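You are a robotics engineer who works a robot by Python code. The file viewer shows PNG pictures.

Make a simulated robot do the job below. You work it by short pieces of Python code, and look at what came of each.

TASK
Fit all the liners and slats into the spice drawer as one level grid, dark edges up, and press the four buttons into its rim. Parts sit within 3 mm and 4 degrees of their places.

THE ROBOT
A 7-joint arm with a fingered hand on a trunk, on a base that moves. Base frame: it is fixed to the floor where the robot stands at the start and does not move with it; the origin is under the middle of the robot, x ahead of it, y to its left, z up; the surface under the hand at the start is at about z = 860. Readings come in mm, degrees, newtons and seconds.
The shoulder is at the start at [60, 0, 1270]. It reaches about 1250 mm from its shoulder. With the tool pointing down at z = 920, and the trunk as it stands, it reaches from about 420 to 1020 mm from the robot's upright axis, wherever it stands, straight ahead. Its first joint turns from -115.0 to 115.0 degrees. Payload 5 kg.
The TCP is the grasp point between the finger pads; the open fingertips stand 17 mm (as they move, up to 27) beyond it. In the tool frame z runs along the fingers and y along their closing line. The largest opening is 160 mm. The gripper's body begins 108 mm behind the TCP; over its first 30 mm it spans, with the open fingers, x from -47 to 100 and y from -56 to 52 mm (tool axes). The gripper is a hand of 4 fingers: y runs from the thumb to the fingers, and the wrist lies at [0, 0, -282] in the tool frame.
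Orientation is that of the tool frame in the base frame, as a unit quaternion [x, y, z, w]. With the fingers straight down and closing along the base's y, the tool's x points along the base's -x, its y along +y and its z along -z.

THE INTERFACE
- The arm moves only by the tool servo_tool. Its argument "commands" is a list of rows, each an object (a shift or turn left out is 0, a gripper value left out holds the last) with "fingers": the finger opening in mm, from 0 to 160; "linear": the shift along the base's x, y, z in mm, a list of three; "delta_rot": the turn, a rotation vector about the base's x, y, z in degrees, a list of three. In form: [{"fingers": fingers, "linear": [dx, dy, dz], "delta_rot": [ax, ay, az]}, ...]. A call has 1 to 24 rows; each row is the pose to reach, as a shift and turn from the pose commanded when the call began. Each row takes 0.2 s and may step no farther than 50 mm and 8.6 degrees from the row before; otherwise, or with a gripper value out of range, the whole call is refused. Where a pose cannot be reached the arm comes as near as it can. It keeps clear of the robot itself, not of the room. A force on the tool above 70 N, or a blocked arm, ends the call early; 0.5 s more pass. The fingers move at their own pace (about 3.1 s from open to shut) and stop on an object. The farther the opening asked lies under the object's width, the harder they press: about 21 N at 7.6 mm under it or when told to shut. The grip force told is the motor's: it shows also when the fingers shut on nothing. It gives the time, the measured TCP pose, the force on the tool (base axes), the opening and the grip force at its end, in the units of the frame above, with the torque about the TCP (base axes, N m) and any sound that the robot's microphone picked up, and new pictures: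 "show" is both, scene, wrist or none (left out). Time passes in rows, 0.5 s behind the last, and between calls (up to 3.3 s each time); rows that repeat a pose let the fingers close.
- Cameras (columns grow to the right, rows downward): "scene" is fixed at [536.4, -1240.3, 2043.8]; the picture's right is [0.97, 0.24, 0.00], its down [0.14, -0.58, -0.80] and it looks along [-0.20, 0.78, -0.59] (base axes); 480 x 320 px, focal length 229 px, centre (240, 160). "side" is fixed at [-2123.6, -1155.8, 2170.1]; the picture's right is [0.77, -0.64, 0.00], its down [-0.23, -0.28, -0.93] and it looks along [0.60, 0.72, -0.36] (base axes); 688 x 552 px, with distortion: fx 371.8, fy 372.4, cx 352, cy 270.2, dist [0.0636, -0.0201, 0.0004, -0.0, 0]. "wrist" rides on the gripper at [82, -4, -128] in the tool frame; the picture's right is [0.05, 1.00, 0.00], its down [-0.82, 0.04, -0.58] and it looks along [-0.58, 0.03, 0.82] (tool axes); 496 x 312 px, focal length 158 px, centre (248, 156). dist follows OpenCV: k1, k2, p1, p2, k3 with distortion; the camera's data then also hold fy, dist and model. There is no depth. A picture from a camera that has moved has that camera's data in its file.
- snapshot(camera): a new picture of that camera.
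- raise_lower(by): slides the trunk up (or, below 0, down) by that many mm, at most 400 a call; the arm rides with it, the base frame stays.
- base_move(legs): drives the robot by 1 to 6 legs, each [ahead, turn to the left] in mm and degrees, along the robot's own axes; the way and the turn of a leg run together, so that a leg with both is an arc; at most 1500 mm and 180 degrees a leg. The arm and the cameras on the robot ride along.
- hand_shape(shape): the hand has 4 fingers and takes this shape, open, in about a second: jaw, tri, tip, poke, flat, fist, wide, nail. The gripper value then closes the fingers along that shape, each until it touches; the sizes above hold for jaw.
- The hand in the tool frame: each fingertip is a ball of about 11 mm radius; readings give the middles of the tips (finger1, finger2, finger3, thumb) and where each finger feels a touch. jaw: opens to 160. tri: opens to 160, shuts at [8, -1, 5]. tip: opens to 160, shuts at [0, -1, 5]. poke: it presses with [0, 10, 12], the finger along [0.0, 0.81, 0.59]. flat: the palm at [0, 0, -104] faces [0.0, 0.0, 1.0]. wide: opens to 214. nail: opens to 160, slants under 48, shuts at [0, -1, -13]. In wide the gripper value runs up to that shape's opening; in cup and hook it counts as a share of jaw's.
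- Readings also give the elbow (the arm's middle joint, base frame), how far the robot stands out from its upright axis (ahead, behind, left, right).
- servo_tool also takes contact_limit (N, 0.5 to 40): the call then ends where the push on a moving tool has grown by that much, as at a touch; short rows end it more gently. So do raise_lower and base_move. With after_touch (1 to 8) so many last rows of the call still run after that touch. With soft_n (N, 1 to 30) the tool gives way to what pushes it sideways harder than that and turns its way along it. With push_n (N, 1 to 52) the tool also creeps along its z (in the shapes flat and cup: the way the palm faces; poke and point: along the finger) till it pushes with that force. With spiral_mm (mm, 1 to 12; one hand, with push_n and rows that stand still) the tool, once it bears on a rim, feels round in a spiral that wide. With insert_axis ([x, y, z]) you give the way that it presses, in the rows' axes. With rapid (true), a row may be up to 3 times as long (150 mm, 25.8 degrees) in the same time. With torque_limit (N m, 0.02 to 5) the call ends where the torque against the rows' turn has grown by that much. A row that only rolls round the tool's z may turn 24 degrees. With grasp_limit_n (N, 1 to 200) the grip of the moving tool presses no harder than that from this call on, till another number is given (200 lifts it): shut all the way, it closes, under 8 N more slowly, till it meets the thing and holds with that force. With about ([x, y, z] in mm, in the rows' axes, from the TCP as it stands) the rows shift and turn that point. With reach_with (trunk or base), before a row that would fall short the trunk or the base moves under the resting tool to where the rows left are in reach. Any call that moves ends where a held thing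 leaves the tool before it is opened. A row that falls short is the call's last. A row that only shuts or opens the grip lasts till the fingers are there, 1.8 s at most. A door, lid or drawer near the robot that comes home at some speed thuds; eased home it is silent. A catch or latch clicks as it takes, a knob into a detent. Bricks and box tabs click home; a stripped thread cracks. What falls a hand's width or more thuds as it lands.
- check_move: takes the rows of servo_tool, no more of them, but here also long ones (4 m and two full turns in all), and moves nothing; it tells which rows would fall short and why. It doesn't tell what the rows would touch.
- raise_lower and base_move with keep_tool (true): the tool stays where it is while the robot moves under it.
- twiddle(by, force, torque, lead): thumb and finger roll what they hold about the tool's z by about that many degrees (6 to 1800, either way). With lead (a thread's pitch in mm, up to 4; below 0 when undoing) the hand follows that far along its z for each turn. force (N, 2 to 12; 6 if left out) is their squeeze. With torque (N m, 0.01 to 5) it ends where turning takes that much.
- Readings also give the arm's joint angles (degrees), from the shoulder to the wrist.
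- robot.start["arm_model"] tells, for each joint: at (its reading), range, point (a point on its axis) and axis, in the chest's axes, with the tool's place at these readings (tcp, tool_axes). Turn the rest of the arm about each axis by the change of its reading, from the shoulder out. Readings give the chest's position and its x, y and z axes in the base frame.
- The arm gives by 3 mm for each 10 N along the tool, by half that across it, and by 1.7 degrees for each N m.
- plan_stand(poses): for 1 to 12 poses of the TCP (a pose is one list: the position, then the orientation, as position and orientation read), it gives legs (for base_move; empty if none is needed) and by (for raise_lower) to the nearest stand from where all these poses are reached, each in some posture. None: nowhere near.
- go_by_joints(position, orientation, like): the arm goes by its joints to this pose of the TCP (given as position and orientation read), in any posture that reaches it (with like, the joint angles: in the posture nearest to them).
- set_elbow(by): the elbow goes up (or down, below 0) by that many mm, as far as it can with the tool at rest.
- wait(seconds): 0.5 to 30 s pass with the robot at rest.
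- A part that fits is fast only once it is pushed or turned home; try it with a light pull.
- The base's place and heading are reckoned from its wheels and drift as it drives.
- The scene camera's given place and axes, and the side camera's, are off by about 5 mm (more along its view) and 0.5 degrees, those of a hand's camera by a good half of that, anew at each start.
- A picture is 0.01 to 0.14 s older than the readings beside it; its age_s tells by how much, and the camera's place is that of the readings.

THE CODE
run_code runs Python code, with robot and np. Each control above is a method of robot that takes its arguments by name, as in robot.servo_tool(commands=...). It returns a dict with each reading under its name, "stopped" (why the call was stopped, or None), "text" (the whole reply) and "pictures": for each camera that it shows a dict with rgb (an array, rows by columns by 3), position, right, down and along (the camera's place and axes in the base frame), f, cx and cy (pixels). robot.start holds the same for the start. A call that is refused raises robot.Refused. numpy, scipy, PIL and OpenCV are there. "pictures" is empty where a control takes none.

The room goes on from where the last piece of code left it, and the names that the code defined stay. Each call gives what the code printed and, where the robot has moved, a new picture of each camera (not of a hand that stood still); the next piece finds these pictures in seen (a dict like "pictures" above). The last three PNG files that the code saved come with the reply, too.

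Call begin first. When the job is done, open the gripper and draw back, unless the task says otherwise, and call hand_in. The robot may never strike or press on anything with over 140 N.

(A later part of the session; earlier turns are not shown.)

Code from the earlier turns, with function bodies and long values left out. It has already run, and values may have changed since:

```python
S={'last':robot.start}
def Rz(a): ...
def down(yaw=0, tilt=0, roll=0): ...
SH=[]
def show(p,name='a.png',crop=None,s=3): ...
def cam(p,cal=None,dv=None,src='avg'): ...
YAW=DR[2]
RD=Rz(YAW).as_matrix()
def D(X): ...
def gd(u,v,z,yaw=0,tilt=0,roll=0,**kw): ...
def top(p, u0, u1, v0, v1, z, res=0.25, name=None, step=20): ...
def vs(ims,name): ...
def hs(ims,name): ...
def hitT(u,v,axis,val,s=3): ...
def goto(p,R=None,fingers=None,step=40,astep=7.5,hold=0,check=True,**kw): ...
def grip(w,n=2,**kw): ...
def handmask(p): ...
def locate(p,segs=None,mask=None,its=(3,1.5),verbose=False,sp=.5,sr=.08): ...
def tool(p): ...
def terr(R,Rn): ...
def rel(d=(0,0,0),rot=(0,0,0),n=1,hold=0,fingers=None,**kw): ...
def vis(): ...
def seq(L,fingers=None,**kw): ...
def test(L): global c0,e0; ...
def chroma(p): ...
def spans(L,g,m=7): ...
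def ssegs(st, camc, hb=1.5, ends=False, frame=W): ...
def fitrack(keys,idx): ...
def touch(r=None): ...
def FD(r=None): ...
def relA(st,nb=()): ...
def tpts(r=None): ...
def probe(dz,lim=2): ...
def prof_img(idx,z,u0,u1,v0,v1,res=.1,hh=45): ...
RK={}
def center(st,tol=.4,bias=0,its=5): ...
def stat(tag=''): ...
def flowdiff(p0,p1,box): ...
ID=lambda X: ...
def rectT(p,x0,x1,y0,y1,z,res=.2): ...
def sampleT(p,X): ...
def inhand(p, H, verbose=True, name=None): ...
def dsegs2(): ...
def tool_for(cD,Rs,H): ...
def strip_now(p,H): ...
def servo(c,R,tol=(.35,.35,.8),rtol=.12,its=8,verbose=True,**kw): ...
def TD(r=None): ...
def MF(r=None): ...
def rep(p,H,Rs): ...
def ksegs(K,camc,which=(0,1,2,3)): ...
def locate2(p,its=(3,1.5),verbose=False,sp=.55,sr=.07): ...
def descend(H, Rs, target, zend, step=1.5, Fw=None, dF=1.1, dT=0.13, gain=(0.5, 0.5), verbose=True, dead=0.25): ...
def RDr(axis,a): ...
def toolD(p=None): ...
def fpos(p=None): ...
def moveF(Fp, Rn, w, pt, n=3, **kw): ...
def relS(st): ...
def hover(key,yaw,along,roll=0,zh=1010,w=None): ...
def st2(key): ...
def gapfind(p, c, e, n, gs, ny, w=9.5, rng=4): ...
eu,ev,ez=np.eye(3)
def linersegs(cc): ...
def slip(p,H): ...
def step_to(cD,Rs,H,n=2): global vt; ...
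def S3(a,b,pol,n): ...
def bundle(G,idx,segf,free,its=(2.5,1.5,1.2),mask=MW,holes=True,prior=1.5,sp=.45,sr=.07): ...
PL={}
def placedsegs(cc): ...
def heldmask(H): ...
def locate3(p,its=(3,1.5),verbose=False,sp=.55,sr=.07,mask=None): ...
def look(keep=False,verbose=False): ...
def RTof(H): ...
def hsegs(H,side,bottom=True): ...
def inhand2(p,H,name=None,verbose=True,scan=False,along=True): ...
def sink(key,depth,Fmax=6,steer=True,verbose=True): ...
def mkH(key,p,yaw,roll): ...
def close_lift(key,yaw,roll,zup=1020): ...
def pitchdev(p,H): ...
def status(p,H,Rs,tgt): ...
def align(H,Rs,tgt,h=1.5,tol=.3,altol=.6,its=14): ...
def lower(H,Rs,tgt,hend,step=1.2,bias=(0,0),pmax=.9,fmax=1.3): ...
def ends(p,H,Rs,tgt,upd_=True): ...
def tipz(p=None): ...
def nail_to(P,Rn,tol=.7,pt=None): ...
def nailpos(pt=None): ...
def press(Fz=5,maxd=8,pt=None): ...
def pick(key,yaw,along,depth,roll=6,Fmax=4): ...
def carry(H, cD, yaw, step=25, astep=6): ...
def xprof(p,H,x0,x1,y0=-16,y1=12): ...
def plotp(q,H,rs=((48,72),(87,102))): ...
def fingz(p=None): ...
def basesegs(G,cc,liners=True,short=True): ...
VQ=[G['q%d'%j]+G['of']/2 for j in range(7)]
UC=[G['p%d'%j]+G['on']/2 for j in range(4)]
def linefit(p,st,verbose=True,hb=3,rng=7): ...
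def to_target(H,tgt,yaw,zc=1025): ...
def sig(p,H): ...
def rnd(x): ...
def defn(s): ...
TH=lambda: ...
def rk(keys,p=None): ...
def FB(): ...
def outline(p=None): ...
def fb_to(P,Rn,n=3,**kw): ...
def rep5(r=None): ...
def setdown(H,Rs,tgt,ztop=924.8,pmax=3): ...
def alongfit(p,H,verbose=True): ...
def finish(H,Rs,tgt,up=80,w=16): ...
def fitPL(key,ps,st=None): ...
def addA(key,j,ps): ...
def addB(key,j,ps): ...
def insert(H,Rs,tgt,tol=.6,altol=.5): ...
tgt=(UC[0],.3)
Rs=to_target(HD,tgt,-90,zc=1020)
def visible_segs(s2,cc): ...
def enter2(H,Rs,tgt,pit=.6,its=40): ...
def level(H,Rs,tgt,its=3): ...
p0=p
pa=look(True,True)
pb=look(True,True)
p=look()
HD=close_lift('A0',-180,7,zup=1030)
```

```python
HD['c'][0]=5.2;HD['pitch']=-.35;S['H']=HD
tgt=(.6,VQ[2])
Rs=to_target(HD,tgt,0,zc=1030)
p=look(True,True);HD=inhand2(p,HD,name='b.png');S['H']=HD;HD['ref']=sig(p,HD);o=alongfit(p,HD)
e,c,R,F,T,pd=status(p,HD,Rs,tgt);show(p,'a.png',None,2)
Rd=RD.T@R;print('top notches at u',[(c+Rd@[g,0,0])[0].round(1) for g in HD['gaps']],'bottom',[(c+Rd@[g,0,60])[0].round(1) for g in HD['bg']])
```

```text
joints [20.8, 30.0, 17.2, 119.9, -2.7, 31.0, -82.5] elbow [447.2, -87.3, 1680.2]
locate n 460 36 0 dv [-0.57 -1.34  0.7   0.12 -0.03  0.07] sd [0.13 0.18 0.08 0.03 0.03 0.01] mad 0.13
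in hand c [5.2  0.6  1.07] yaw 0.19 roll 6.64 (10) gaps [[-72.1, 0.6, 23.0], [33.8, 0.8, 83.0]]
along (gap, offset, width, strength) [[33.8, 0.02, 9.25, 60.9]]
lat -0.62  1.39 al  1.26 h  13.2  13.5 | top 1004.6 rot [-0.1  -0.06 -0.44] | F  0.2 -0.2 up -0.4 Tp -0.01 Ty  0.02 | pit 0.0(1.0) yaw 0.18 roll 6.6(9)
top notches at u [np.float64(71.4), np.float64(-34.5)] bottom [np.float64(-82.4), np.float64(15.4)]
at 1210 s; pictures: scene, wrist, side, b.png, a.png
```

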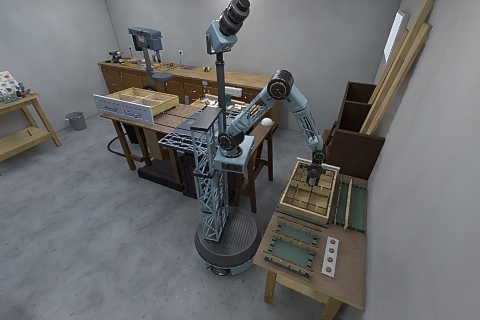

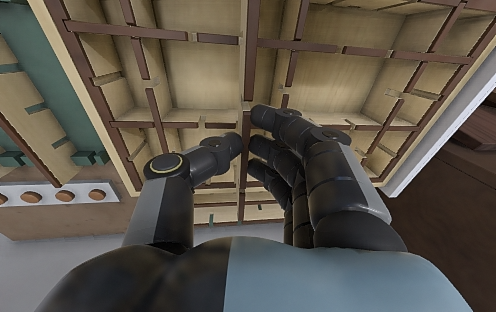

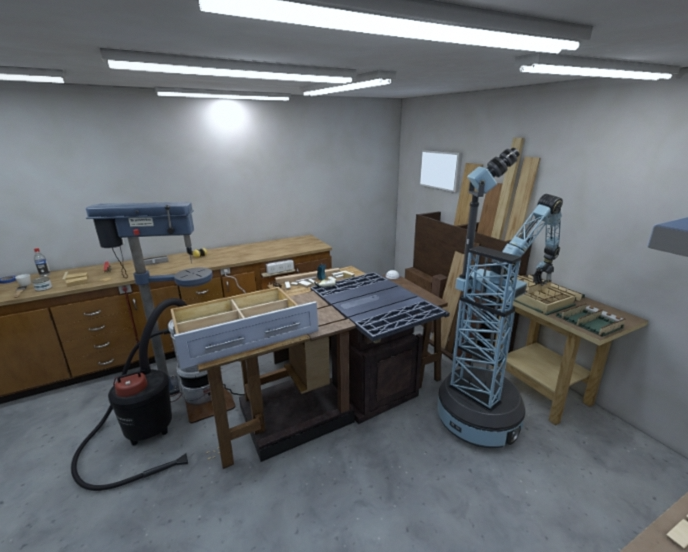

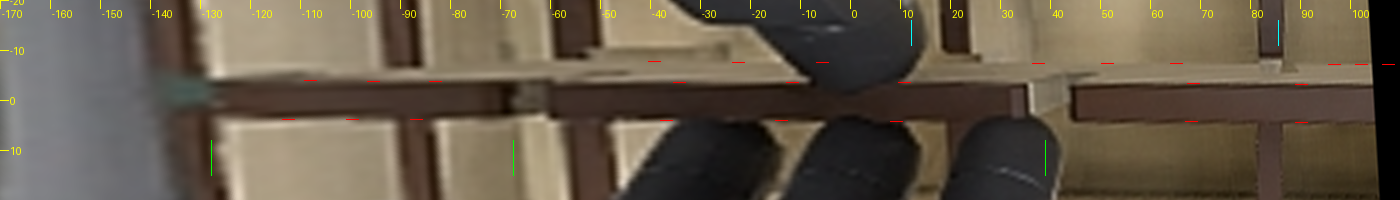

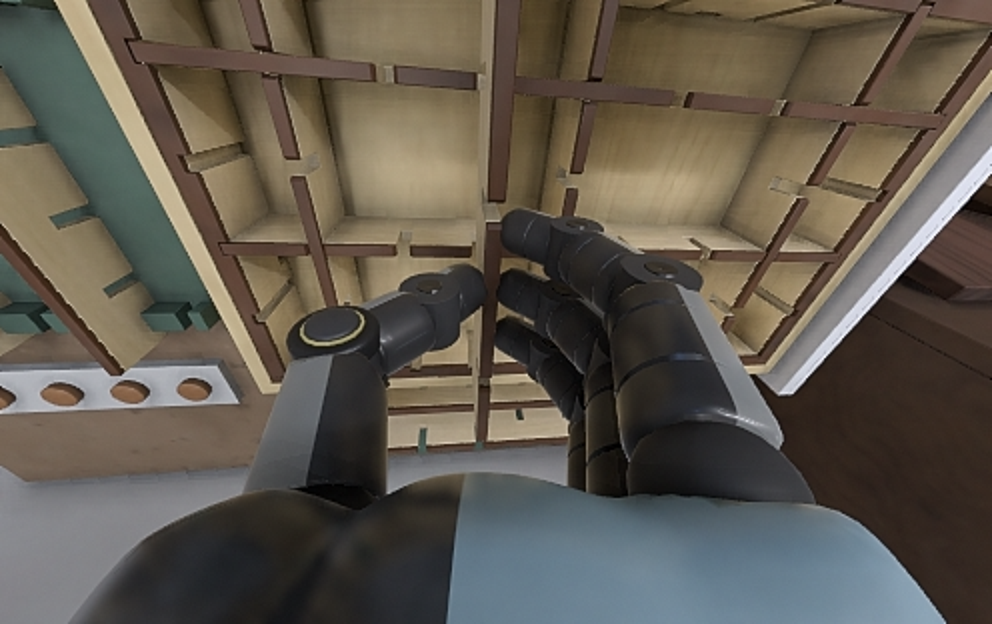

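```python
p,ok=insert(HD,Rs,tgt);show(p,'a.png',None,2)
top(p,-155,155,-108,-28,931.2,.25,'b.png',step=20)
```

```text
lat -0.63  1.38 al  1.27 h  13.2  13.5 | top 1004.6 rot [-0.09 -0.06 -0.44] | F  0.2 -0.2 up -0.4 Tp -0.01 Ty  0.02 | pit 0.0(1.0) yaw 0.19 roll 6.6(10)
lat -0.26  1.05 al -0.09 h   4.2   4.6 | top 995.6 rot [-0.14 -0.1  -0.28] | F  0.2  0.1 up -1.0 Tp -0.02 Ty  0.01 | pit 0.2(1.0) yaw -0.16 roll 6.6(10)
lat -0.55  0.68 al  0.57 h   1.6   2.2 | top 993.1 rot [-0.08 -0.12 -0.27] | F -0.1  0.2 up -0.4 Tp  0.01 Ty  0.03 | pit 0.5(1.0) yaw -0.14 roll 6.6(9)
lat -0.63  0.80 al  0.93 h   2.4   1.4 | top 993.1 rot [-0.09  0.22 -0.31] | F -0.1  0.2 up -0.4 Tp  0.01 Ty  0.03 | pit 0.0(1.0) yaw -0.14 roll 6.6(9)
lat  1.07  0.09 al -0.35 h   3.7   2.6 | top 994.3 rot [-0.08  0.22  0.21] | F  0.3  0.2 up  0.1 Tp -0.01 Ty -0.02 | pit 0.0(1.0) yaw -0.13 roll 6.7(9)
lat -0.24 -1.28 al -0.16 h   3.0   1.9 | top 993.6 rot [-0.17  0.23  0.23] | F -0.3  0.1 up -0.6 Tp -0.00 Ty  0.00 | pit 0.0(1.0) yaw -0.12 roll 6.6(11)
lat -0.70  0.44 al  0.18 h   2.5   1.4 | top 993.2 rot [-0.15  0.25 -0.25] | F -0.1 -0.4 up -0.5 Tp  0.01 Ty  0.01 | pit 0.0(1.0) yaw -0.09 roll 6.6(13)
lat  0.36 -0.77 al  0.73 h   2.9   1.8 | top 993.5 rot [-0.18  0.25  0.25] | F -0.0 -0.0 up -0.6 Tp  0.02 Ty -0.02 | pit 0.0(1.0) yaw -0.09 roll 6.6(13)
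lat -0.48  1.09 al  0.46 h   3.5   2.4 | top 994.2 rot [-0.32  0.24 -0.34] | F  0.1 -0.6 up -0.6 Tp  0.03 Ty -0.04 | pit 0.2(1.0) yaw -0.15 roll 6.4(8)
lat  0.95 -0.12 al  0.23 h   3.2   2.0 | top 993.8 rot [-0.31  0.26  0.23] | F  0.1 -0.3 up -0.0 Tp -0.01 Ty -0.01 | pit 0.2(1.0) yaw -0.10 roll 6.4(6)
lat  1.46 -2.94 al -0.04 h   3.4   1.8 | top 993.8 rot [-0.99  0.34  0.96] | F  0.1  0.1 up -0.7 Tp -0.02 Ty -0.03 | pit 0.0(0.9) yaw 0.65 roll 5.7(8)
lat  0.49  0.14 al -0.57 h   2.9   3.4 | top 994.3 rot [-0.43 -0.09  0.07] | F -0.2  0.2 up -1.0 Tp -0.01 Ty -0.01 | pit 0.2(0.9) yaw 0.78 roll 5.4(8)
lat  0.64  0.47 al  0.20 h   2.2   2.7 | top 993.6 rot [-0.52 -0.1   0.04] | F -0.3 -0.1 up -0.3 Tp -0.02 Ty  0.00 | pit 0.2(0.9) yaw 0.73 roll 5.3(8)
lat -0.46 -0.74 al  0.38 h   2.5   1.8 | top 993.3 rot [0.17 0.14 0.06] | F  0.3 -0.1 up -0.3 Tp -0.02 Ty  0.04 | pit 0.2(0.9) yaw 0.74 roll 5.3(9)
lat -0.01 -0.27 al  0.39 h   2.5   1.8 | top 993.4 rot [0.15 0.14 0.06] | F -0.2 -0.5 up -0.3 Tp -0.01 Ty -0.02 | pit 0.2(0.9) yaw 0.74 roll 5.3(8)
aligned True pitch -0.01
lat -0.02 -0.27 al  0.39 h   2.5   1.8 | top 993.3 rot [0.14 0.14 0.05] | F -0.2 -0.5 up -0.3 Tp -0.01 Ty -0.02 | pit 0.2(0.9) yaw 0.74 roll 5.3(10)
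lat  0.42  0.19 al -0.79 h   1.1   0.3 | top 991.9 rot [0.11 0.17 0.05] | F -0.0  0.1 up -0.5 Tp  0.01 Ty  0.00 | pit 0.2(0.9) yaw 0.75 roll 5.2(8)
lat -0.32  1.27 al -0.91 h  -0.4  -1.0 | top 990.5 rot [-0.16  0.12 -0.35] | F  0.1 -0.1 up  0.2 Tp  0.00 Ty  0.03 | pit 1.0(0.9) yaw 0.33 roll 5.0(9)
lat  0.81  0.87 al  0.45 h  -1.7  -2.2 | top 989.3 rot [ 0.1   0.11 -0.01] | F  0.0 -0.5 up  0.0 Tp -0.02 Ty  0.03 | pit 0.5(1.0) yaw 0.62 roll 5.2(10)
lat -0.49  0.23 al  0.32 h  -2.6  -3.1 | top 988.4 rot [-0.14  0.12 -0.16] | F -0.2 -0.2 up  0.0 Tp -0.01 Ty  0.03 | pit 0.7(0.9) yaw 0.51 roll 5.0(10)
lat -0.55  0.12 al  0.26 h  -3.9  -4.5 | top 987.0 rot [-0.05  0.14 -0.15] | F  0.0 -0.5 up -0.1 Tp  0.00 Ty  0.00 | pit 0.7(0.9) yaw 0.51 roll 5.0(9)
lat -0.48 -0.10 al  0.05 h  -4.7  -5.5 | top 986.1 rot [ 0.24  0.17 -0.08] | F  0.1  0.1 up -0.7 Tp  0.01 Ty -0.01 | pit 0.2(0.9) yaw 0.61 roll 5.4(8)
lat -0.46 -0.06 al -0.19 h  -6.2  -6.9 | top 984.7 rot [ 0.26  0.15 -0.09] | F -0.2  0.1 up -0.5 Tp -0.02 Ty  0.02 | pit 0.2(0.9) yaw 0.62 roll 5.4(9)
entered True
lat -0.46 -0.01 al -0.18 h  -6.2  -6.8 | top 984.7 rot [ 0.25  0.15 -0.1 ] | F -0.2  0.1 up -0.5 Tp -0.02 Ty  0.02 | pit 0.2(1.0) yaw 0.61 roll 5.4(8)
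lat  0.05  0.34 al  0.51 h  -9.9 -10.6 | top 980.9 rot [ 0.63  0.15 -0.06] | F -0.0 -0.3 up -0.3 Tp -0.04 Ty -0.02 | pit 0.0(1.0) yaw 0.63 roll 5.7(9)
lat  0.03  0.35 al -0.13 h -13.7 -14.4 | top 977.2 rot [ 0.82  0.17 -0.07] | F  0.2 -0.2 up -0.2 Tp  0.01 Ty  0.00 | pit 0.0(1.0) yaw 0.62 roll 5.9(8)
lat  0.23  0.40 al -0.24 h -16.2 -16.8 | top 974.7 rot [ 0.79  0.13 -0.04] | F  0.0 -0.6 up  0.2 Tp  0.01 Ty  0.06 | pit 0.2(1.0) yaw 0.60 roll 5.9(9)
lat -0.47  0.32 al  0.22 h -20.4 -21.0 | top 970.5 rot [ 0.53  0.14 -0.17] | F  0.1 -0.1 up -0.7 Tp -0.03 Ty  0.02 | pit 0.2(1.0) yaw 0.47 roll 5.6(10)
lat -0.59  0.41 al  0.15 h -23.6 -24.3 | top 967.3 rot [ 0.46  0.15 -0.22] | F -0.2 -0.0 up -0.5 Tp  0.01 Ty  0.01 | pit 0.5(1.0) yaw 0.43 roll 5.6(10)
lat -0.55  0.43 al -0.11 h -27.6 -28.3 | top 963.2 rot [ 0.41  0.14 -0.21] | F -0.3 -0.3 up -0.4 Tp -0.00 Ty  0.02 | pit 0.2(1.0) yaw 0.44 roll 5.5(10)
lat -0.45  0.43 al -0.32 h -30.6 -31.1 | top 960.3 rot [ 0.39  0.12 -0.19] | F  0.3  0.1 up -0.2 Tp -0.02 Ty  0.03 | pit 0.2(1.0) yaw 0.46 roll 5.5(11)
lat -0.33  0.48 al -0.33 h -33.8 -34.3 | top 957.2 rot [ 0.35  0.11 -0.18] | F  1.0 -0.2 up -0.5 Tp  0.01 Ty  0.04 | pit 0.2(0.9) yaw 0.46 roll 5.4(10)
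lat -0.25  0.42 al -0.37 h -37.9 -38.7 | top 952.9 rot [ 0.42  0.16 -0.15] | F  0.3 -0.4 up -0.3 Tp  0.01 Ty  0.02 | pit 0.2(0.9) yaw 0.48 roll 5.5(13)
True tip z 933.437448245948
 [  6.48 -66.76 954.3 ] w 17.5 gf 0.1 T [0.0, 0.01, 0.04] ['mean force: [-0.17, 0.03, -0.35]'] 
locate n 461 45 0 dv [-0.74 -1.1  -0.64  0.09 -0.    0.05] sd [0.16 0.23 0.1  0.03 0.03 0.02] mad 0.14
at 1246 s; pictures: scene, wrist, side, a.png, b.png
```

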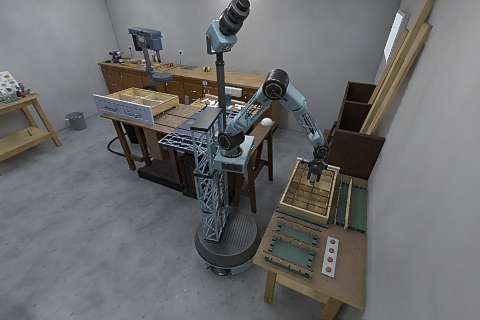

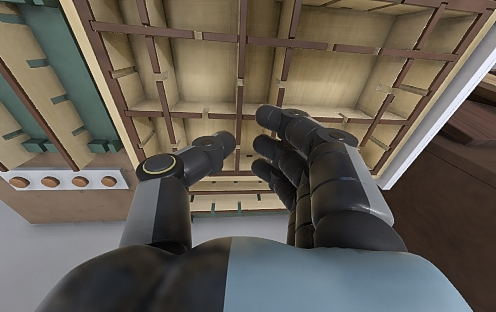

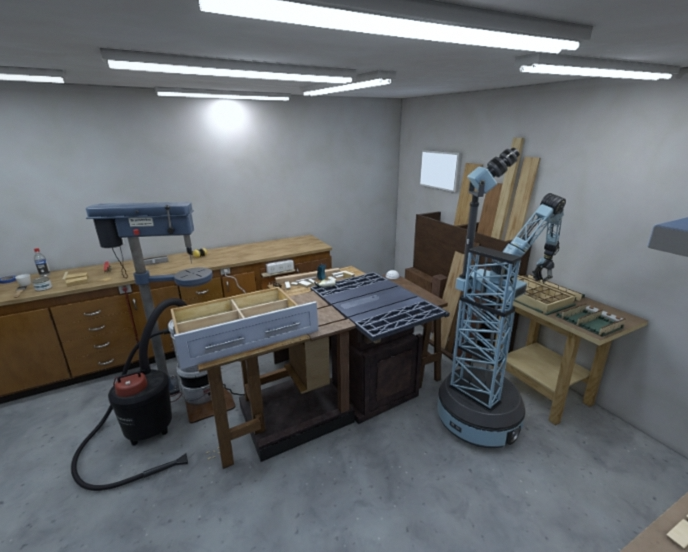

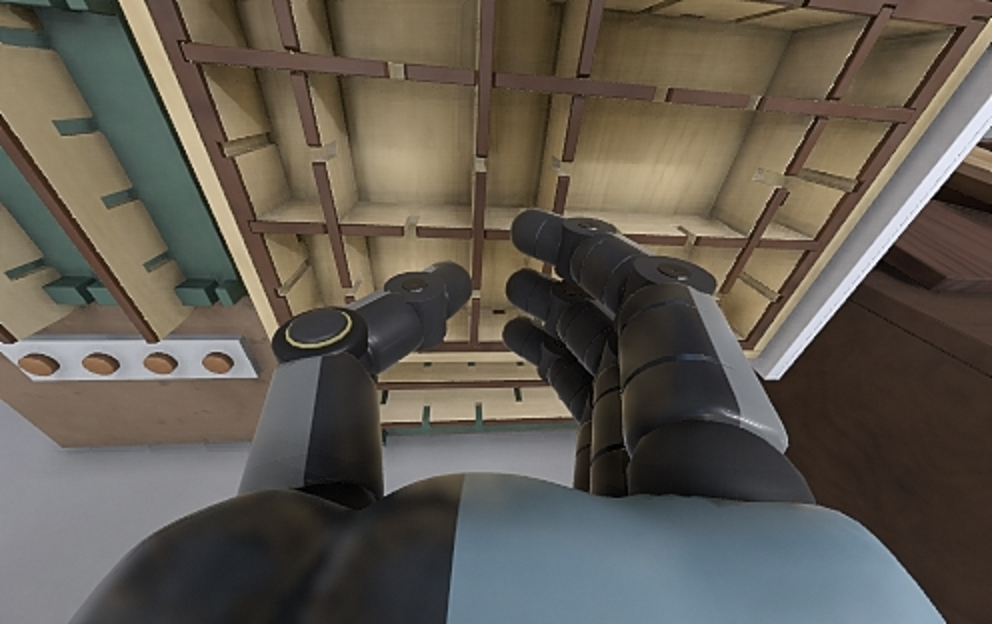

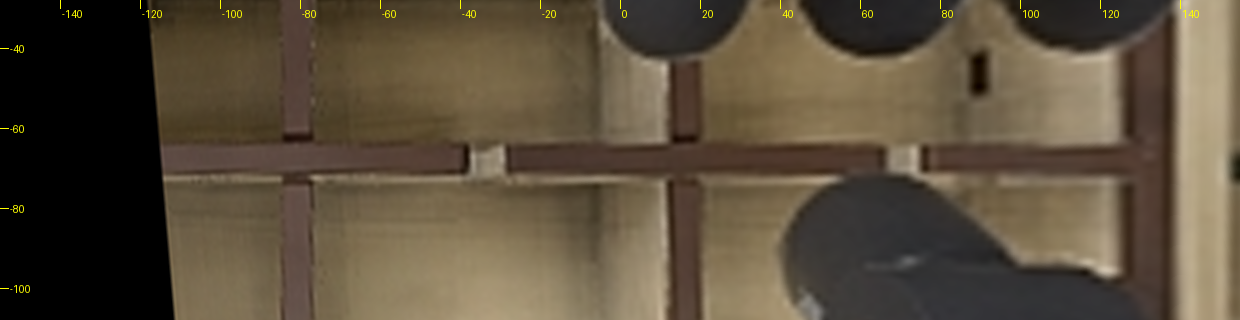

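```python
addA('A0',2,[p])
gd(100,-40,1060,-135);gd(200,-11,1050,-270);gd(262,-11,1030,-270,hold=1);print(S['last']['joint angles'],S['last']['elbow'])
p=look(True,True);RK['B2']['c'][0]=264;RK['B0']['c'][0]=198;print(rk(['B0','B2'],p))
top(p,170,300,-130,260,925.4,.4,'a.png',step=20);show(p,'b.png',None,2)
```

```text
A0 offset -0.05 angle -0.04 n [53] mad 0.15
[-21.1, 58.5, -41.3, 73.9, 39.5, 61.9, 166.0] [601.9, 133.0, 1499.9]
locate n 291 10 1 dv [-0.66 -0.3   0.51 -0.04 -0.02 -0.  ] sd [0.19 0.27 0.44 0.04 0.05 0.04] mad 0.16
[np.float64(197.6), np.float64(266.0)]
at 1256 s; pictures: scene, wrist, side, a.png, b.png
```

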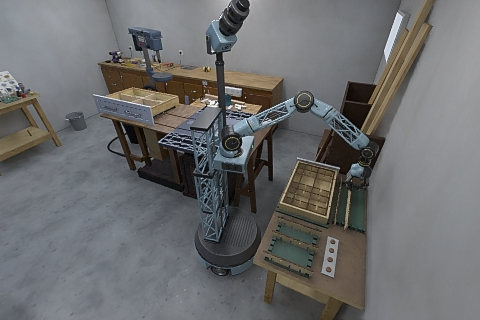

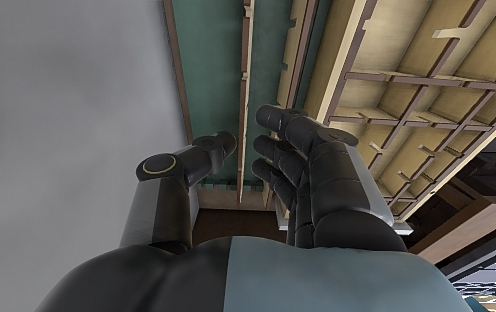

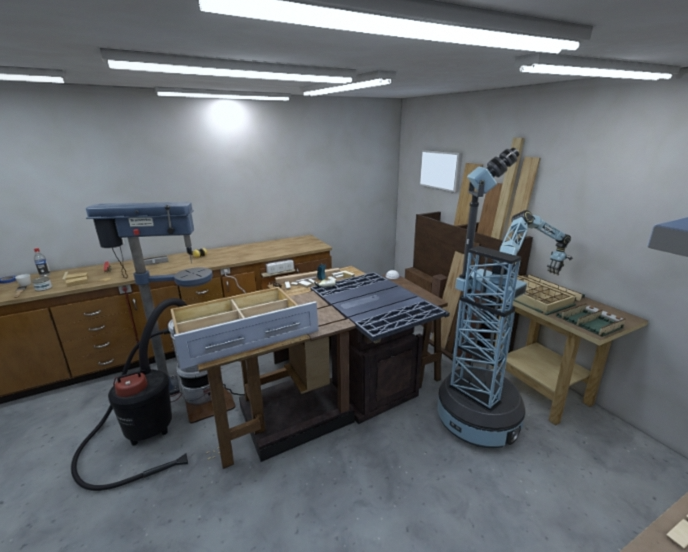

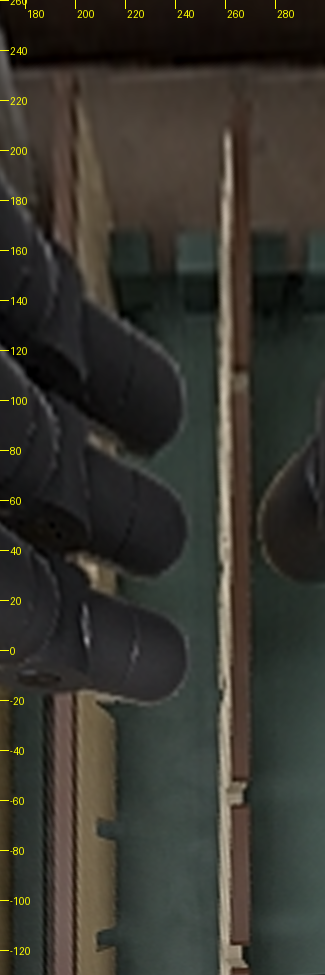

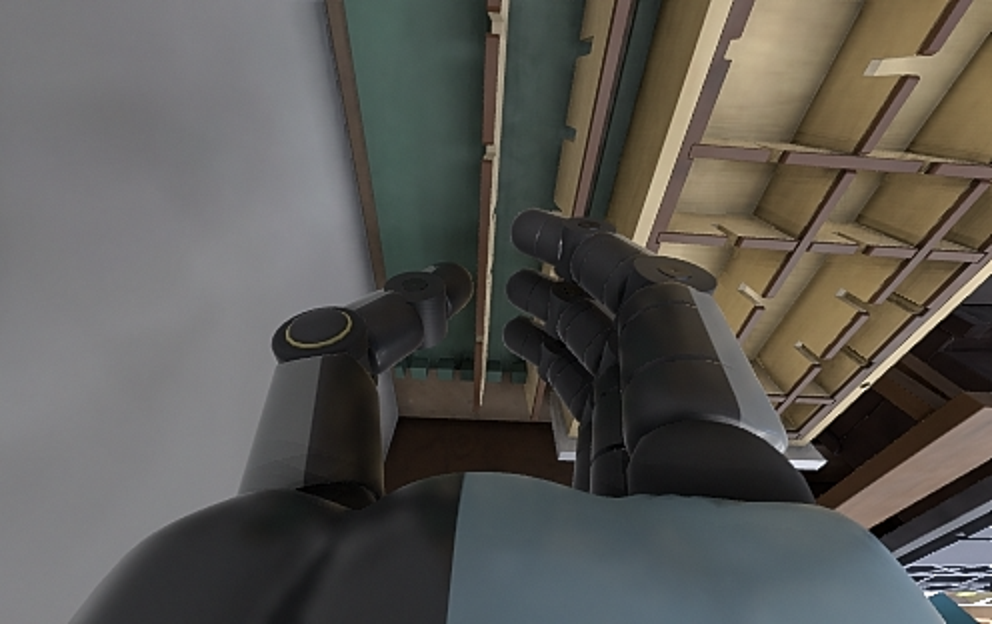

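```python
def pick2(key,yaw,along,depth,nom,roll=6.5):
    st=RK[key];e=Rz(st['ang']).apply([1,0,0]);n=Rz(st['ang']).apply([0,1,0]);ty=(RD.T@down(YAW+yaw).as_matrix())[:,1]
    sg=np.sign(np.cross(e,ez)@(-ty));hover(key,yaw,along,roll=roll*sg)
    sink(key,depth,Fmax=4,verbose=False);c=st2(key)
    ax=1 if abs(st['ang'])<45 else 0;d=np.zeros(3);d[ax]=nom-c[ax]
    if abs(d[ax])>1.2: rel(d,n=3,hold=2);st2(key)
    grip(st['t']-.8,3);c=st2(key);return c
pick2('B2',-270,0,3,262.4,roll=6)
print(S['last']['joint angles'])
HD=close_lift('B2',-270,6,zup=1035);HD['gaps']=[-119.7,46.2,112.2];HD['rmin']=3.5;HD['ref']=sig(SH[-1],HD);print(HD['wt'],HD['gaps'],HD['bg']);o=alongfit(SH[-1],HD)
```

```text
centred off -0.46 [267.86  -9.89 945.91] line [-1.4  0.   0. ]
ori err [-0.09  0.01 -0.05] along [-0.   -1.11 -0.  ]
centred off -0.01 [267.71 -12.03 938.7 ] line [-1.7  0.   0. ]
off -0.48 [267.38 -10.8  921.05] -0.9 [-0.2  0.3 -0.5] 10.3 [None, None, None, None]
off -0.33 [262.83 -11.63 921.69] 3.5 [-0.  -0.1 -0.1] 10.3 [None, None, None, None]
off -0.16 [262.66 -11.72 921.33] 3.5 [ 0.  -0.2 -0.2] 8.1 [[4.7, 5.5], [3.2, 5.9], [4.1, 5.2], [-3.7, 3.3]]
[-17.0, 68.0, -37.7, 66.7, 40.4, 64.2, 167.4]
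off -0.20 [262.7  -10.9  921.23] 3.5 [-0.1  0.1  0.2] 7.6 [[3.9, 5.4], [3.3, 5.3], [4.1, 5.8], [-3.4, 4.3]]
[-0.3  0.3 -1.4] 7.4 [[4.1, 4.6], [3.9, 5.4], [4.0, 4.8], [-3.4, 4.2]]
[ 0.1 -0.4 -1.3] 7.4 [[3.8, 5.3], [3.3, 5.5], [3.9, 5.6], [-4.1, 4.3]]
 [ 263.42  -12.38 1036.5 ] w 7.4 gf 21.1 T [0.02, 0.0, 0.03] ['mean force: [-0.29, -0.18, -0.97]', 'touch: [[29.1, 3.9, 4.6], [-0.2, 3.9, 4.9], [-29.7, 4.2, 6.1], [-0.3, -3.7, 4.2]]'] 
in hand c [0.09 0.53 0.51] yaw 0.05 roll 6.14 (23) gaps [[46.7, 0.6, 61.3], [-119.5, 1.8, 33.1]]
0.97 [-119.7, 46.2, 112.2] [np.float64(-175.53998090353357), np.float64(-67.71397886101781), np.float64(-7.721373019924858), np.float64(168.1688529614785)]
along (gap, offset, width, strength) [[46.2, -0.3, 8.9, 58.1]]
at 1281 s; pictures: scene, wrist, side, b.png, a.png
```

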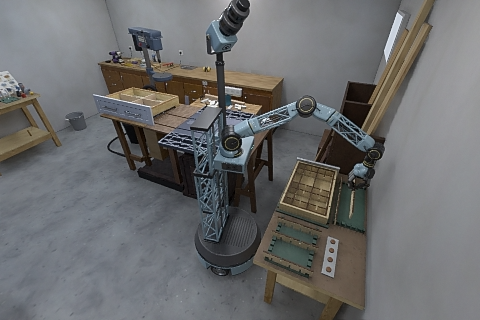

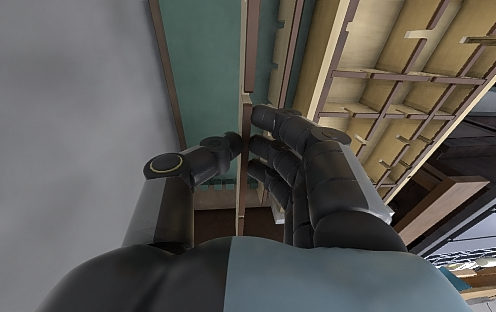

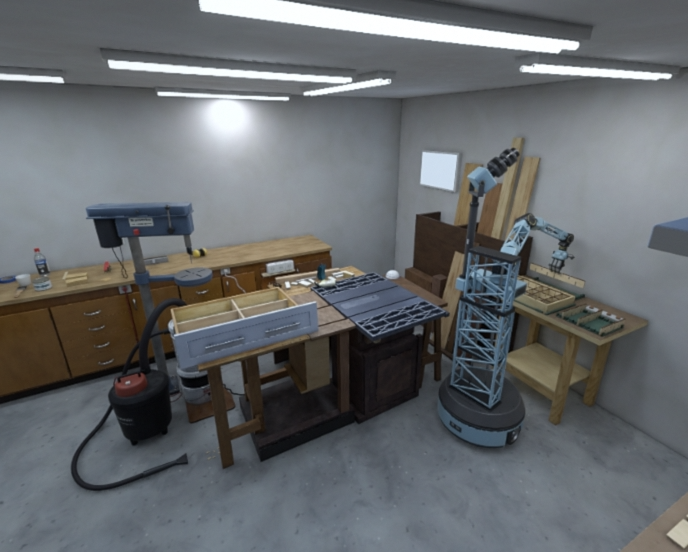

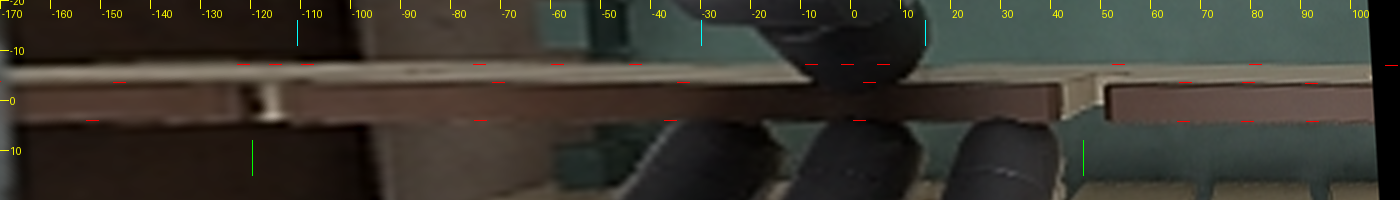

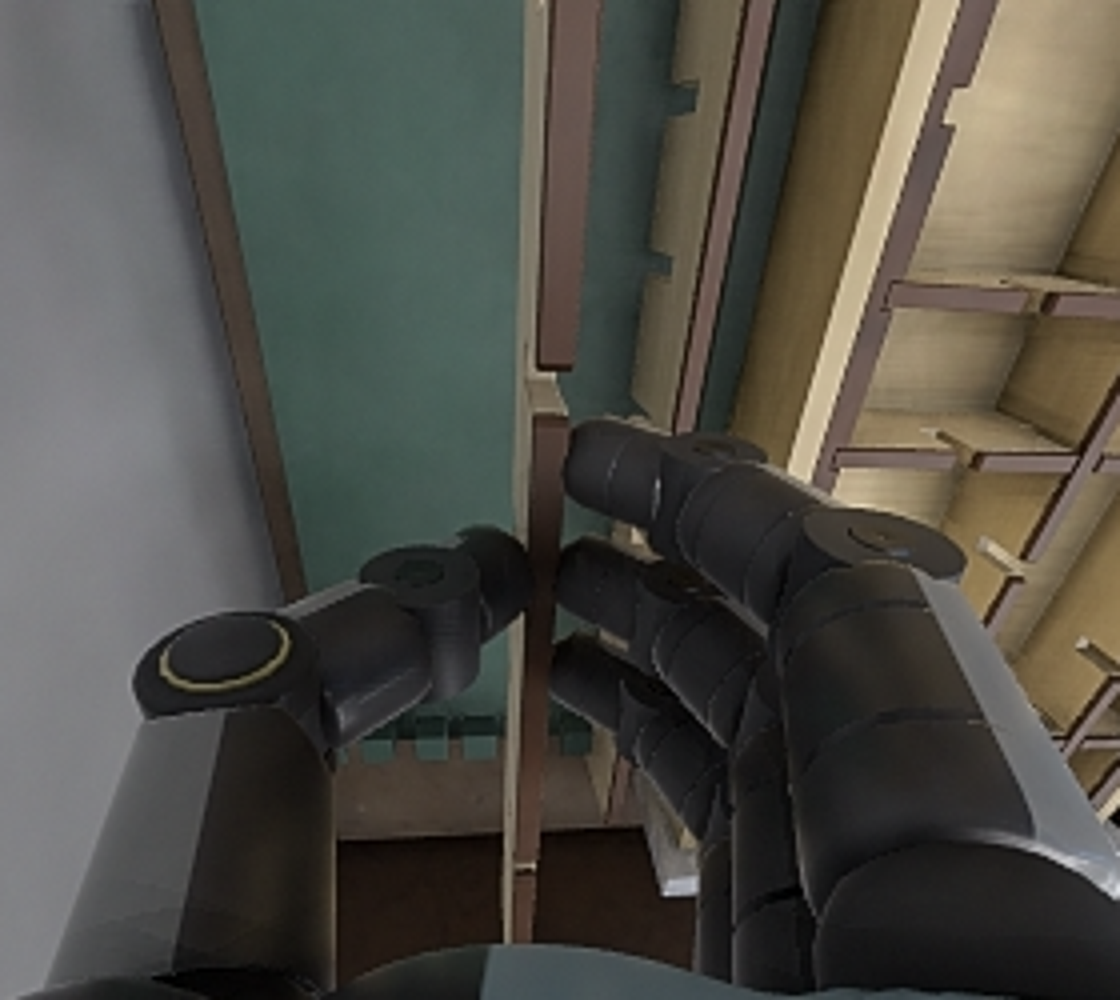

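```python
HD['c'][0]=-.2;S['H']=HD
carry(HD,[30,-60,1040],-270,step=20)
carry(HD,[30,-60,1040],-90,astep=4);stat()
tgt=(UC[3],.2)
Rs=to_target(HD,tgt,-90,zc=1025)
p=look(True,True);HD=inhand2(p,HD,name='b.png');S['H']=HD;HD['ref']=sig(p,HD);o=alongfit(p,HD)
e,c,R,F,T,pd=status(p,HD,Rs,tgt);show(p,'a.png',None,2);plotp(p,HD).save('c.png')
Rd=RD.T@R;print('top notches at v',[(c+Rd@[g,0,0])[1].round(1) for g in HD['gaps']],'bottom',[(c+Rd@[g,0,60])[1].round(1) for g in HD['bg']])
```

```text
joints [-30.8, 40.4, -43.9, 111.6, 36.9, 49.8, 156.8] elbow [490.1, 149.2, 1627.1]
joints [3.7, 27.5, 2.0, 120.4, -4.0, 26.0, 12.3] elbow [444.9, -16.9, 1687.1]
 [  29.09  -58.92 1040.6 ] w 6.4 gf 21.1 T [-0.01, 0.03, 0.01] ['touch: [[29.6, 4.2, 5.0], [0.4, 3.7, 5.3], [-30.2, 4.5, 4.5], [0.4, -3.9, 3.7]]'] 
joints [-2.0, 33.1, 1.1, 112.1, -4.2, 29.0, 17.4] elbow [486.1, 11.0, 1658.0]
locate n 351 60 1 dv [ 0.09 -0.52 -0.11 -0.02 -0.    0.06] sd [0.18 0.13 0.11 0.03 0.04 0.02] mad 0.11
in hand c [-0.2   0.43  0.51] yaw -0.12 roll 4.95 (37) gaps [[-119.7, 2.6, 34.2], [46.2, 1.1, 99.8]]
along (gap, offset, width, strength) [[46.2, 0.02, 8.85, 103.71]]
lat -0.40 -0.63 al -0.39 h  12.2  11.6 | top 1003.1 rot [-1.2   0.07  0.03] | F -0.2  0.1 up -0.6 Tp  0.01 Ty -0.01 | pit 0.0(1.0) yaw -0.11 roll 4.9(37)
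top notches at v [np.float64(-120.0), np.float64(45.9), np.float64(111.9)] bottom [np.float64(-175.7), np.float64(-67.9), np.float64(-7.9), np.float64(168.0)]
at 1297 s; pictures: scene, wrist, side, b.png, a.png, c.png
```

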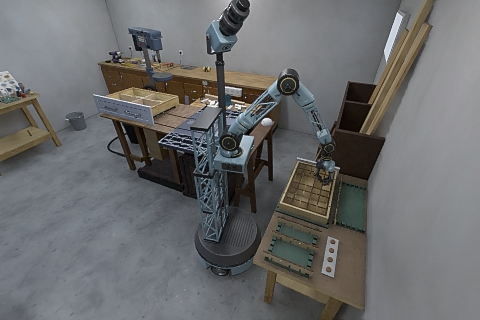

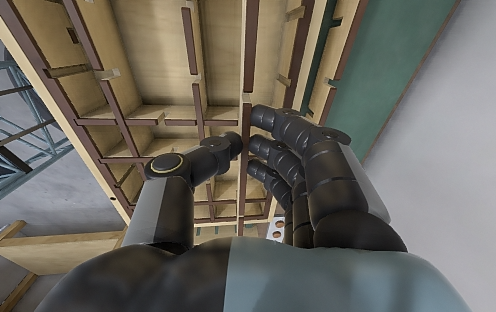

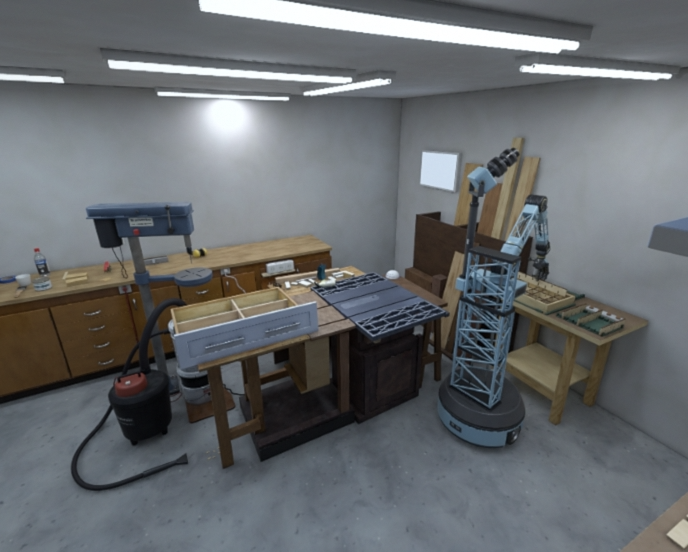

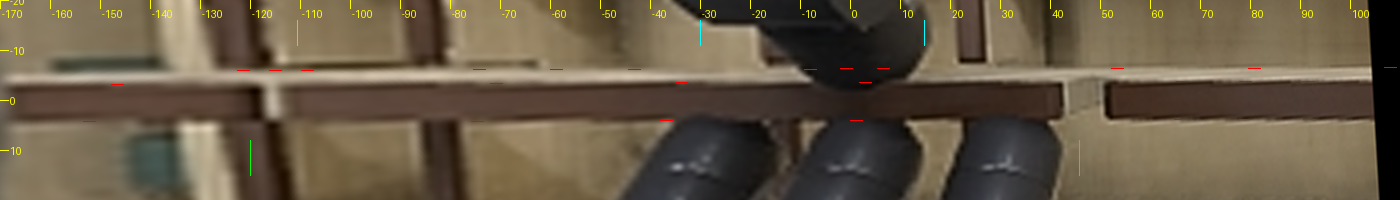

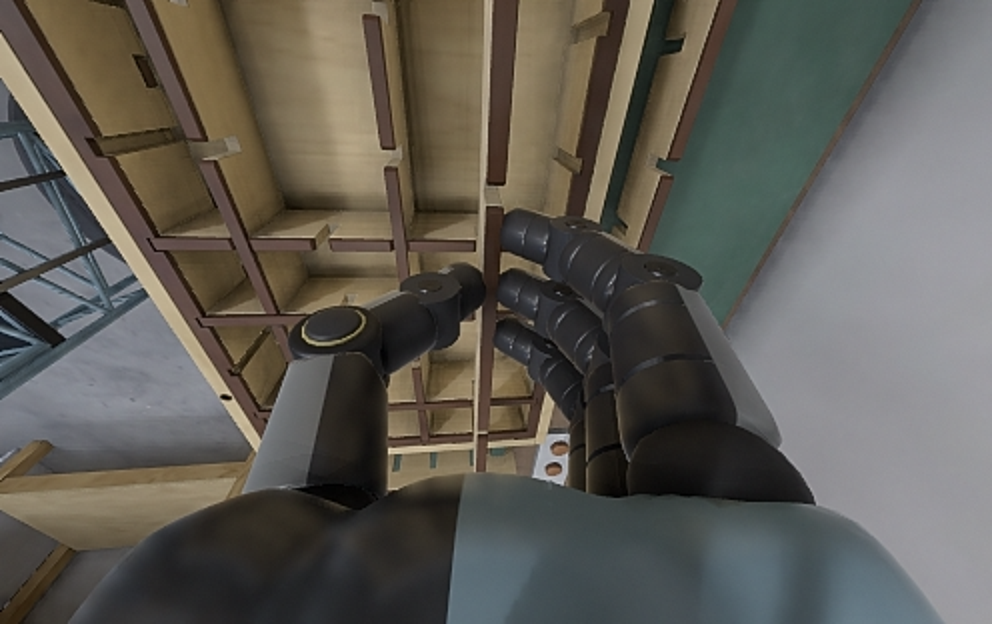

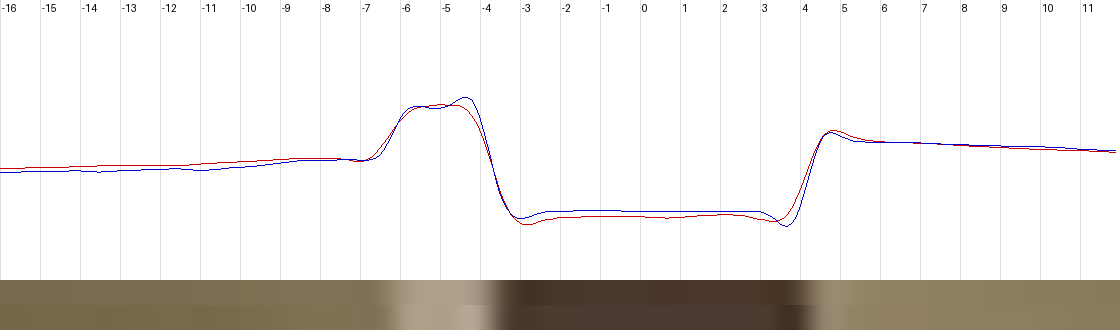

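```python
HD['pitch']=.2;HD['c'][2]=.9;HD['c'][0]=-.3;p=look();HD['ref']=sig(p,HD)
p,ok=enter2(HD,Rs,tgt,pit=.55);print('entered',ok)
if ok:
    level(HD,Rs,tgt)
    p,ok=finish(HD,Rs,tgt,up=100)
show(p,'a.png',None,2)
```

```text
lat -0.45 -0.50 al -0.28 h  12.6  10.4 | top 1002.7 rot [-1.19  0.27  0.01] | F -0.2  0.1 up -0.6 Tp  0.01 Ty -0.01 | pit 0.0(1.0) yaw -0.12 roll 4.9(40)
lat -0.50 -0.40 al  0.02 h   7.5   2.6 | top 996.3 rot [-0.13  0.61 -0.01] | F -0.0  0.0 up -0.6 Tp -0.00 Ty  0.02 | pit 0.0(1.0) yaw -0.11 roll 4.9(47)
lat -0.27 -0.22 al  0.11 h   6.1   0.9 | top 994.7 rot [-0.14  0.65 -0.01] | F  0.0 -0.0 up -0.6 Tp  0.03 Ty -0.01 | pit 0.0(1.0) yaw -0.11 roll 4.9(49)
lat -0.07 -0.02 al  0.21 h   4.4  -0.6 | top 993.1 rot [-0.13  0.62 -0.01] | F -0.2  0.3 up -0.5 Tp -0.01 Ty  0.00 | pit 0.0(1.0) yaw -0.10 roll 4.9(45)
lat  0.04  0.04 al  0.32 h   3.0  -2.2 | top 991.6 rot [-0.16  0.64  0.  ] | F  0.1 -0.2 up -0.2 Tp -0.03 Ty  0.01 | pit 0.0(1.0) yaw -0.10 roll 4.9(48)
lat -0.77 -0.81 al -0.06 h   2.4  -2.7 | top 991.0 rot [-0.16  0.64  0.  ] | F -0.0 -0.1 up -0.1 Tp  0.01 Ty  0.00 | pit 0.0(1.0) yaw -0.10 roll 4.9(47)
lat -0.52 -0.51 al  0.08 h   0.7  -4.3 | top 989.4 rot [-0.13  0.62 -0.  ] | F -0.1 -0.0 up -0.6 Tp -0.00 Ty  0.01 | pit 0.0(1.0) yaw -0.10 roll 4.9(51)
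lat  0.32 -0.23 al  0.57 h  -0.4  -5.6 | top 988.2 rot [0.34 0.65 0.07] | F -0.0  0.1 up -0.3 Tp  0.01 Ty  0.00 | pit 0.0(1.0) yaw -0.03 roll 5.4(49)
lat -0.02 -0.51 al -0.71 h  -1.0  -6.3 | top 987.6 rot [0.38 0.65 0.06] | F  0.1 -0.1 up -0.4 Tp -0.03 Ty -0.05 | pit 0.0(1.0) yaw -0.03 roll 5.4(53)
lat -0.34 -0.52 al  0.52 h  -3.2  -8.3 | top 985.4 rot [0.38 0.63 0.02] | F -0.1 -0.2 up -0.6 Tp -0.01 Ty  0.02 | pit 0.0(1.0) yaw -0.07 roll 5.4(52)
lat -0.33 -0.25 al  0.48 h  -3.8  -8.9 | top 984.8 rot [ 0.42  0.63 -0.01] | F -0.1  0.1 up -0.2 Tp -0.04 Ty  0.00 | pit 0.0(1.0) yaw -0.10 roll 5.5(55)
lat  0.06  0.31 al -0.32 h  -5.4 -10.6 | top 983.2 rot [ 0.51  0.65 -0.03] | F -0.2 -0.2 up -0.3 Tp -0.04 Ty  0.00 | pit 0.0(1.0) yaw -0.11 roll 5.5(53)
lat -0.46 -0.45 al -0.64 h  -7.1 -12.1 | top 981.6 rot [0.39 0.62 0.  ] | F  0.2  0.1 up -0.1 Tp -0.01 Ty  0.06 | pit 0.0(1.0) yaw -0.09 roll 5.4(55)
lat -0.45 -0.56 al -0.76 h -11.5 -11.2 | top 979.9 rot [ 0.66 -0.03  0.01] | F  0.1  0.3 up -0.3 Tp  0.04 Ty  0.00 | pit 0.0(1.0) yaw -0.09 roll 5.4(48)
entered True
lat -0.46 -0.56 al -0.76 h -11.4 -11.2 | top 979.9 rot [ 0.66 -0.03  0.01] | F  0.1  0.3 up -0.3 Tp  0.04 Ty  0.00 | pit 0.0(1.0) yaw -0.09 roll 5.4(48)
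lat -0.46 -0.55 al -0.76 h -11.4 -11.2 | top 979.9 rot [ 0.66 -0.03  0.01] | F  0.1  0.3 up -0.3 Tp  0.04 Ty  0.00 | pit 0.0(1.0) yaw -0.10 roll 5.4(48)
lat  0.11  0.26 al -0.26 h -15.3 -15.0 | top 976.1 rot [ 0.68 -0.04 -0.02] | F -0.2 -0.2 up -0.3 Tp -0.01 Ty  0.01 | pit 0.0(1.0) yaw -0.11 roll 5.5(51)
lat  0.11  0.55 al -0.06 h -18.0 -17.7 | top 973.3 rot [ 0.89 -0.04 -0.06] | F -0.0 -0.5 up -0.0 Tp -0.02 Ty  0.01 | pit 0.0(1.0) yaw -0.14 roll 5.6(50)
lat  0.07  0.17 al -0.15 h -21.9 -21.5 | top 969.5 rot [ 0.67 -0.04 -0.01] | F  0.1 -0.2 up -0.6 Tp -0.03 Ty  0.01 | pit 0.0(1.0) yaw -0.11 roll 5.5(53)
lat -0.48 -0.51 al -0.36 h -25.8 -25.4 | top 965.6 rot [ 0.65 -0.05  0.  ] | F  0.2 -0.3 up  0.2 Tp  0.04 Ty -0.02 | pit 0.0(0.9) yaw -0.09 roll 5.4(56)
lat -0.16 -0.29 al -0.09 h -28.7 -28.2 | top 962.8 rot [ 0.65 -0.06  0.02] | F  0.4  0.2 up -0.4 Tp -0.03 Ty -0.02 | pit 0.0(0.9) yaw -0.07 roll 5.5(52)
lat -0.17  0.20 al  0.17 h -32.9 -32.5 | top 958.5 rot [ 0.7  -0.05 -0.05] | F -0.3 -0.2 up -0.6 Tp  0.00 Ty  0.01 | pit 0.0(0.9) yaw -0.13 roll 5.5(50)
lat  0.45  0.38 al -0.13 h -35.5 -35.2 | top 955.8 rot [ 1.97 -0.03  0.01] | F -0.0 -1.7 up -0.4 Tp  0.02 Ty -0.04 | pit -0.1(0.8) yaw -0.07 roll 6.7(54)
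lat  0.22  0.24 al -0.27 h -37.8 -37.7 | top 953.4 rot [ 0.81 -0.02 -0.  ] | F  0.2 -0.3 up -0.4 Tp  0.04 Ty  0.06 | pit 0.0(0.9) yaw -0.08 roll 5.6(51)
True tip z 933.7952812187992
 [ 73.07  -0.45 953.1 ] w 15.7 gf 0.1 T [-0.02, -0.02, -0.01] ['mean force: [0.14, -0.23, -0.57]'] 
locate n 353 75 0 dv [-0.38 -0.8  -0.5   0.05  0.11  0.05] sd [0.33 0.21 0.17 0.04 0.06 0.02] mad 0.13
at 1321 s; pictures: scene, wrist, side, a.png
```

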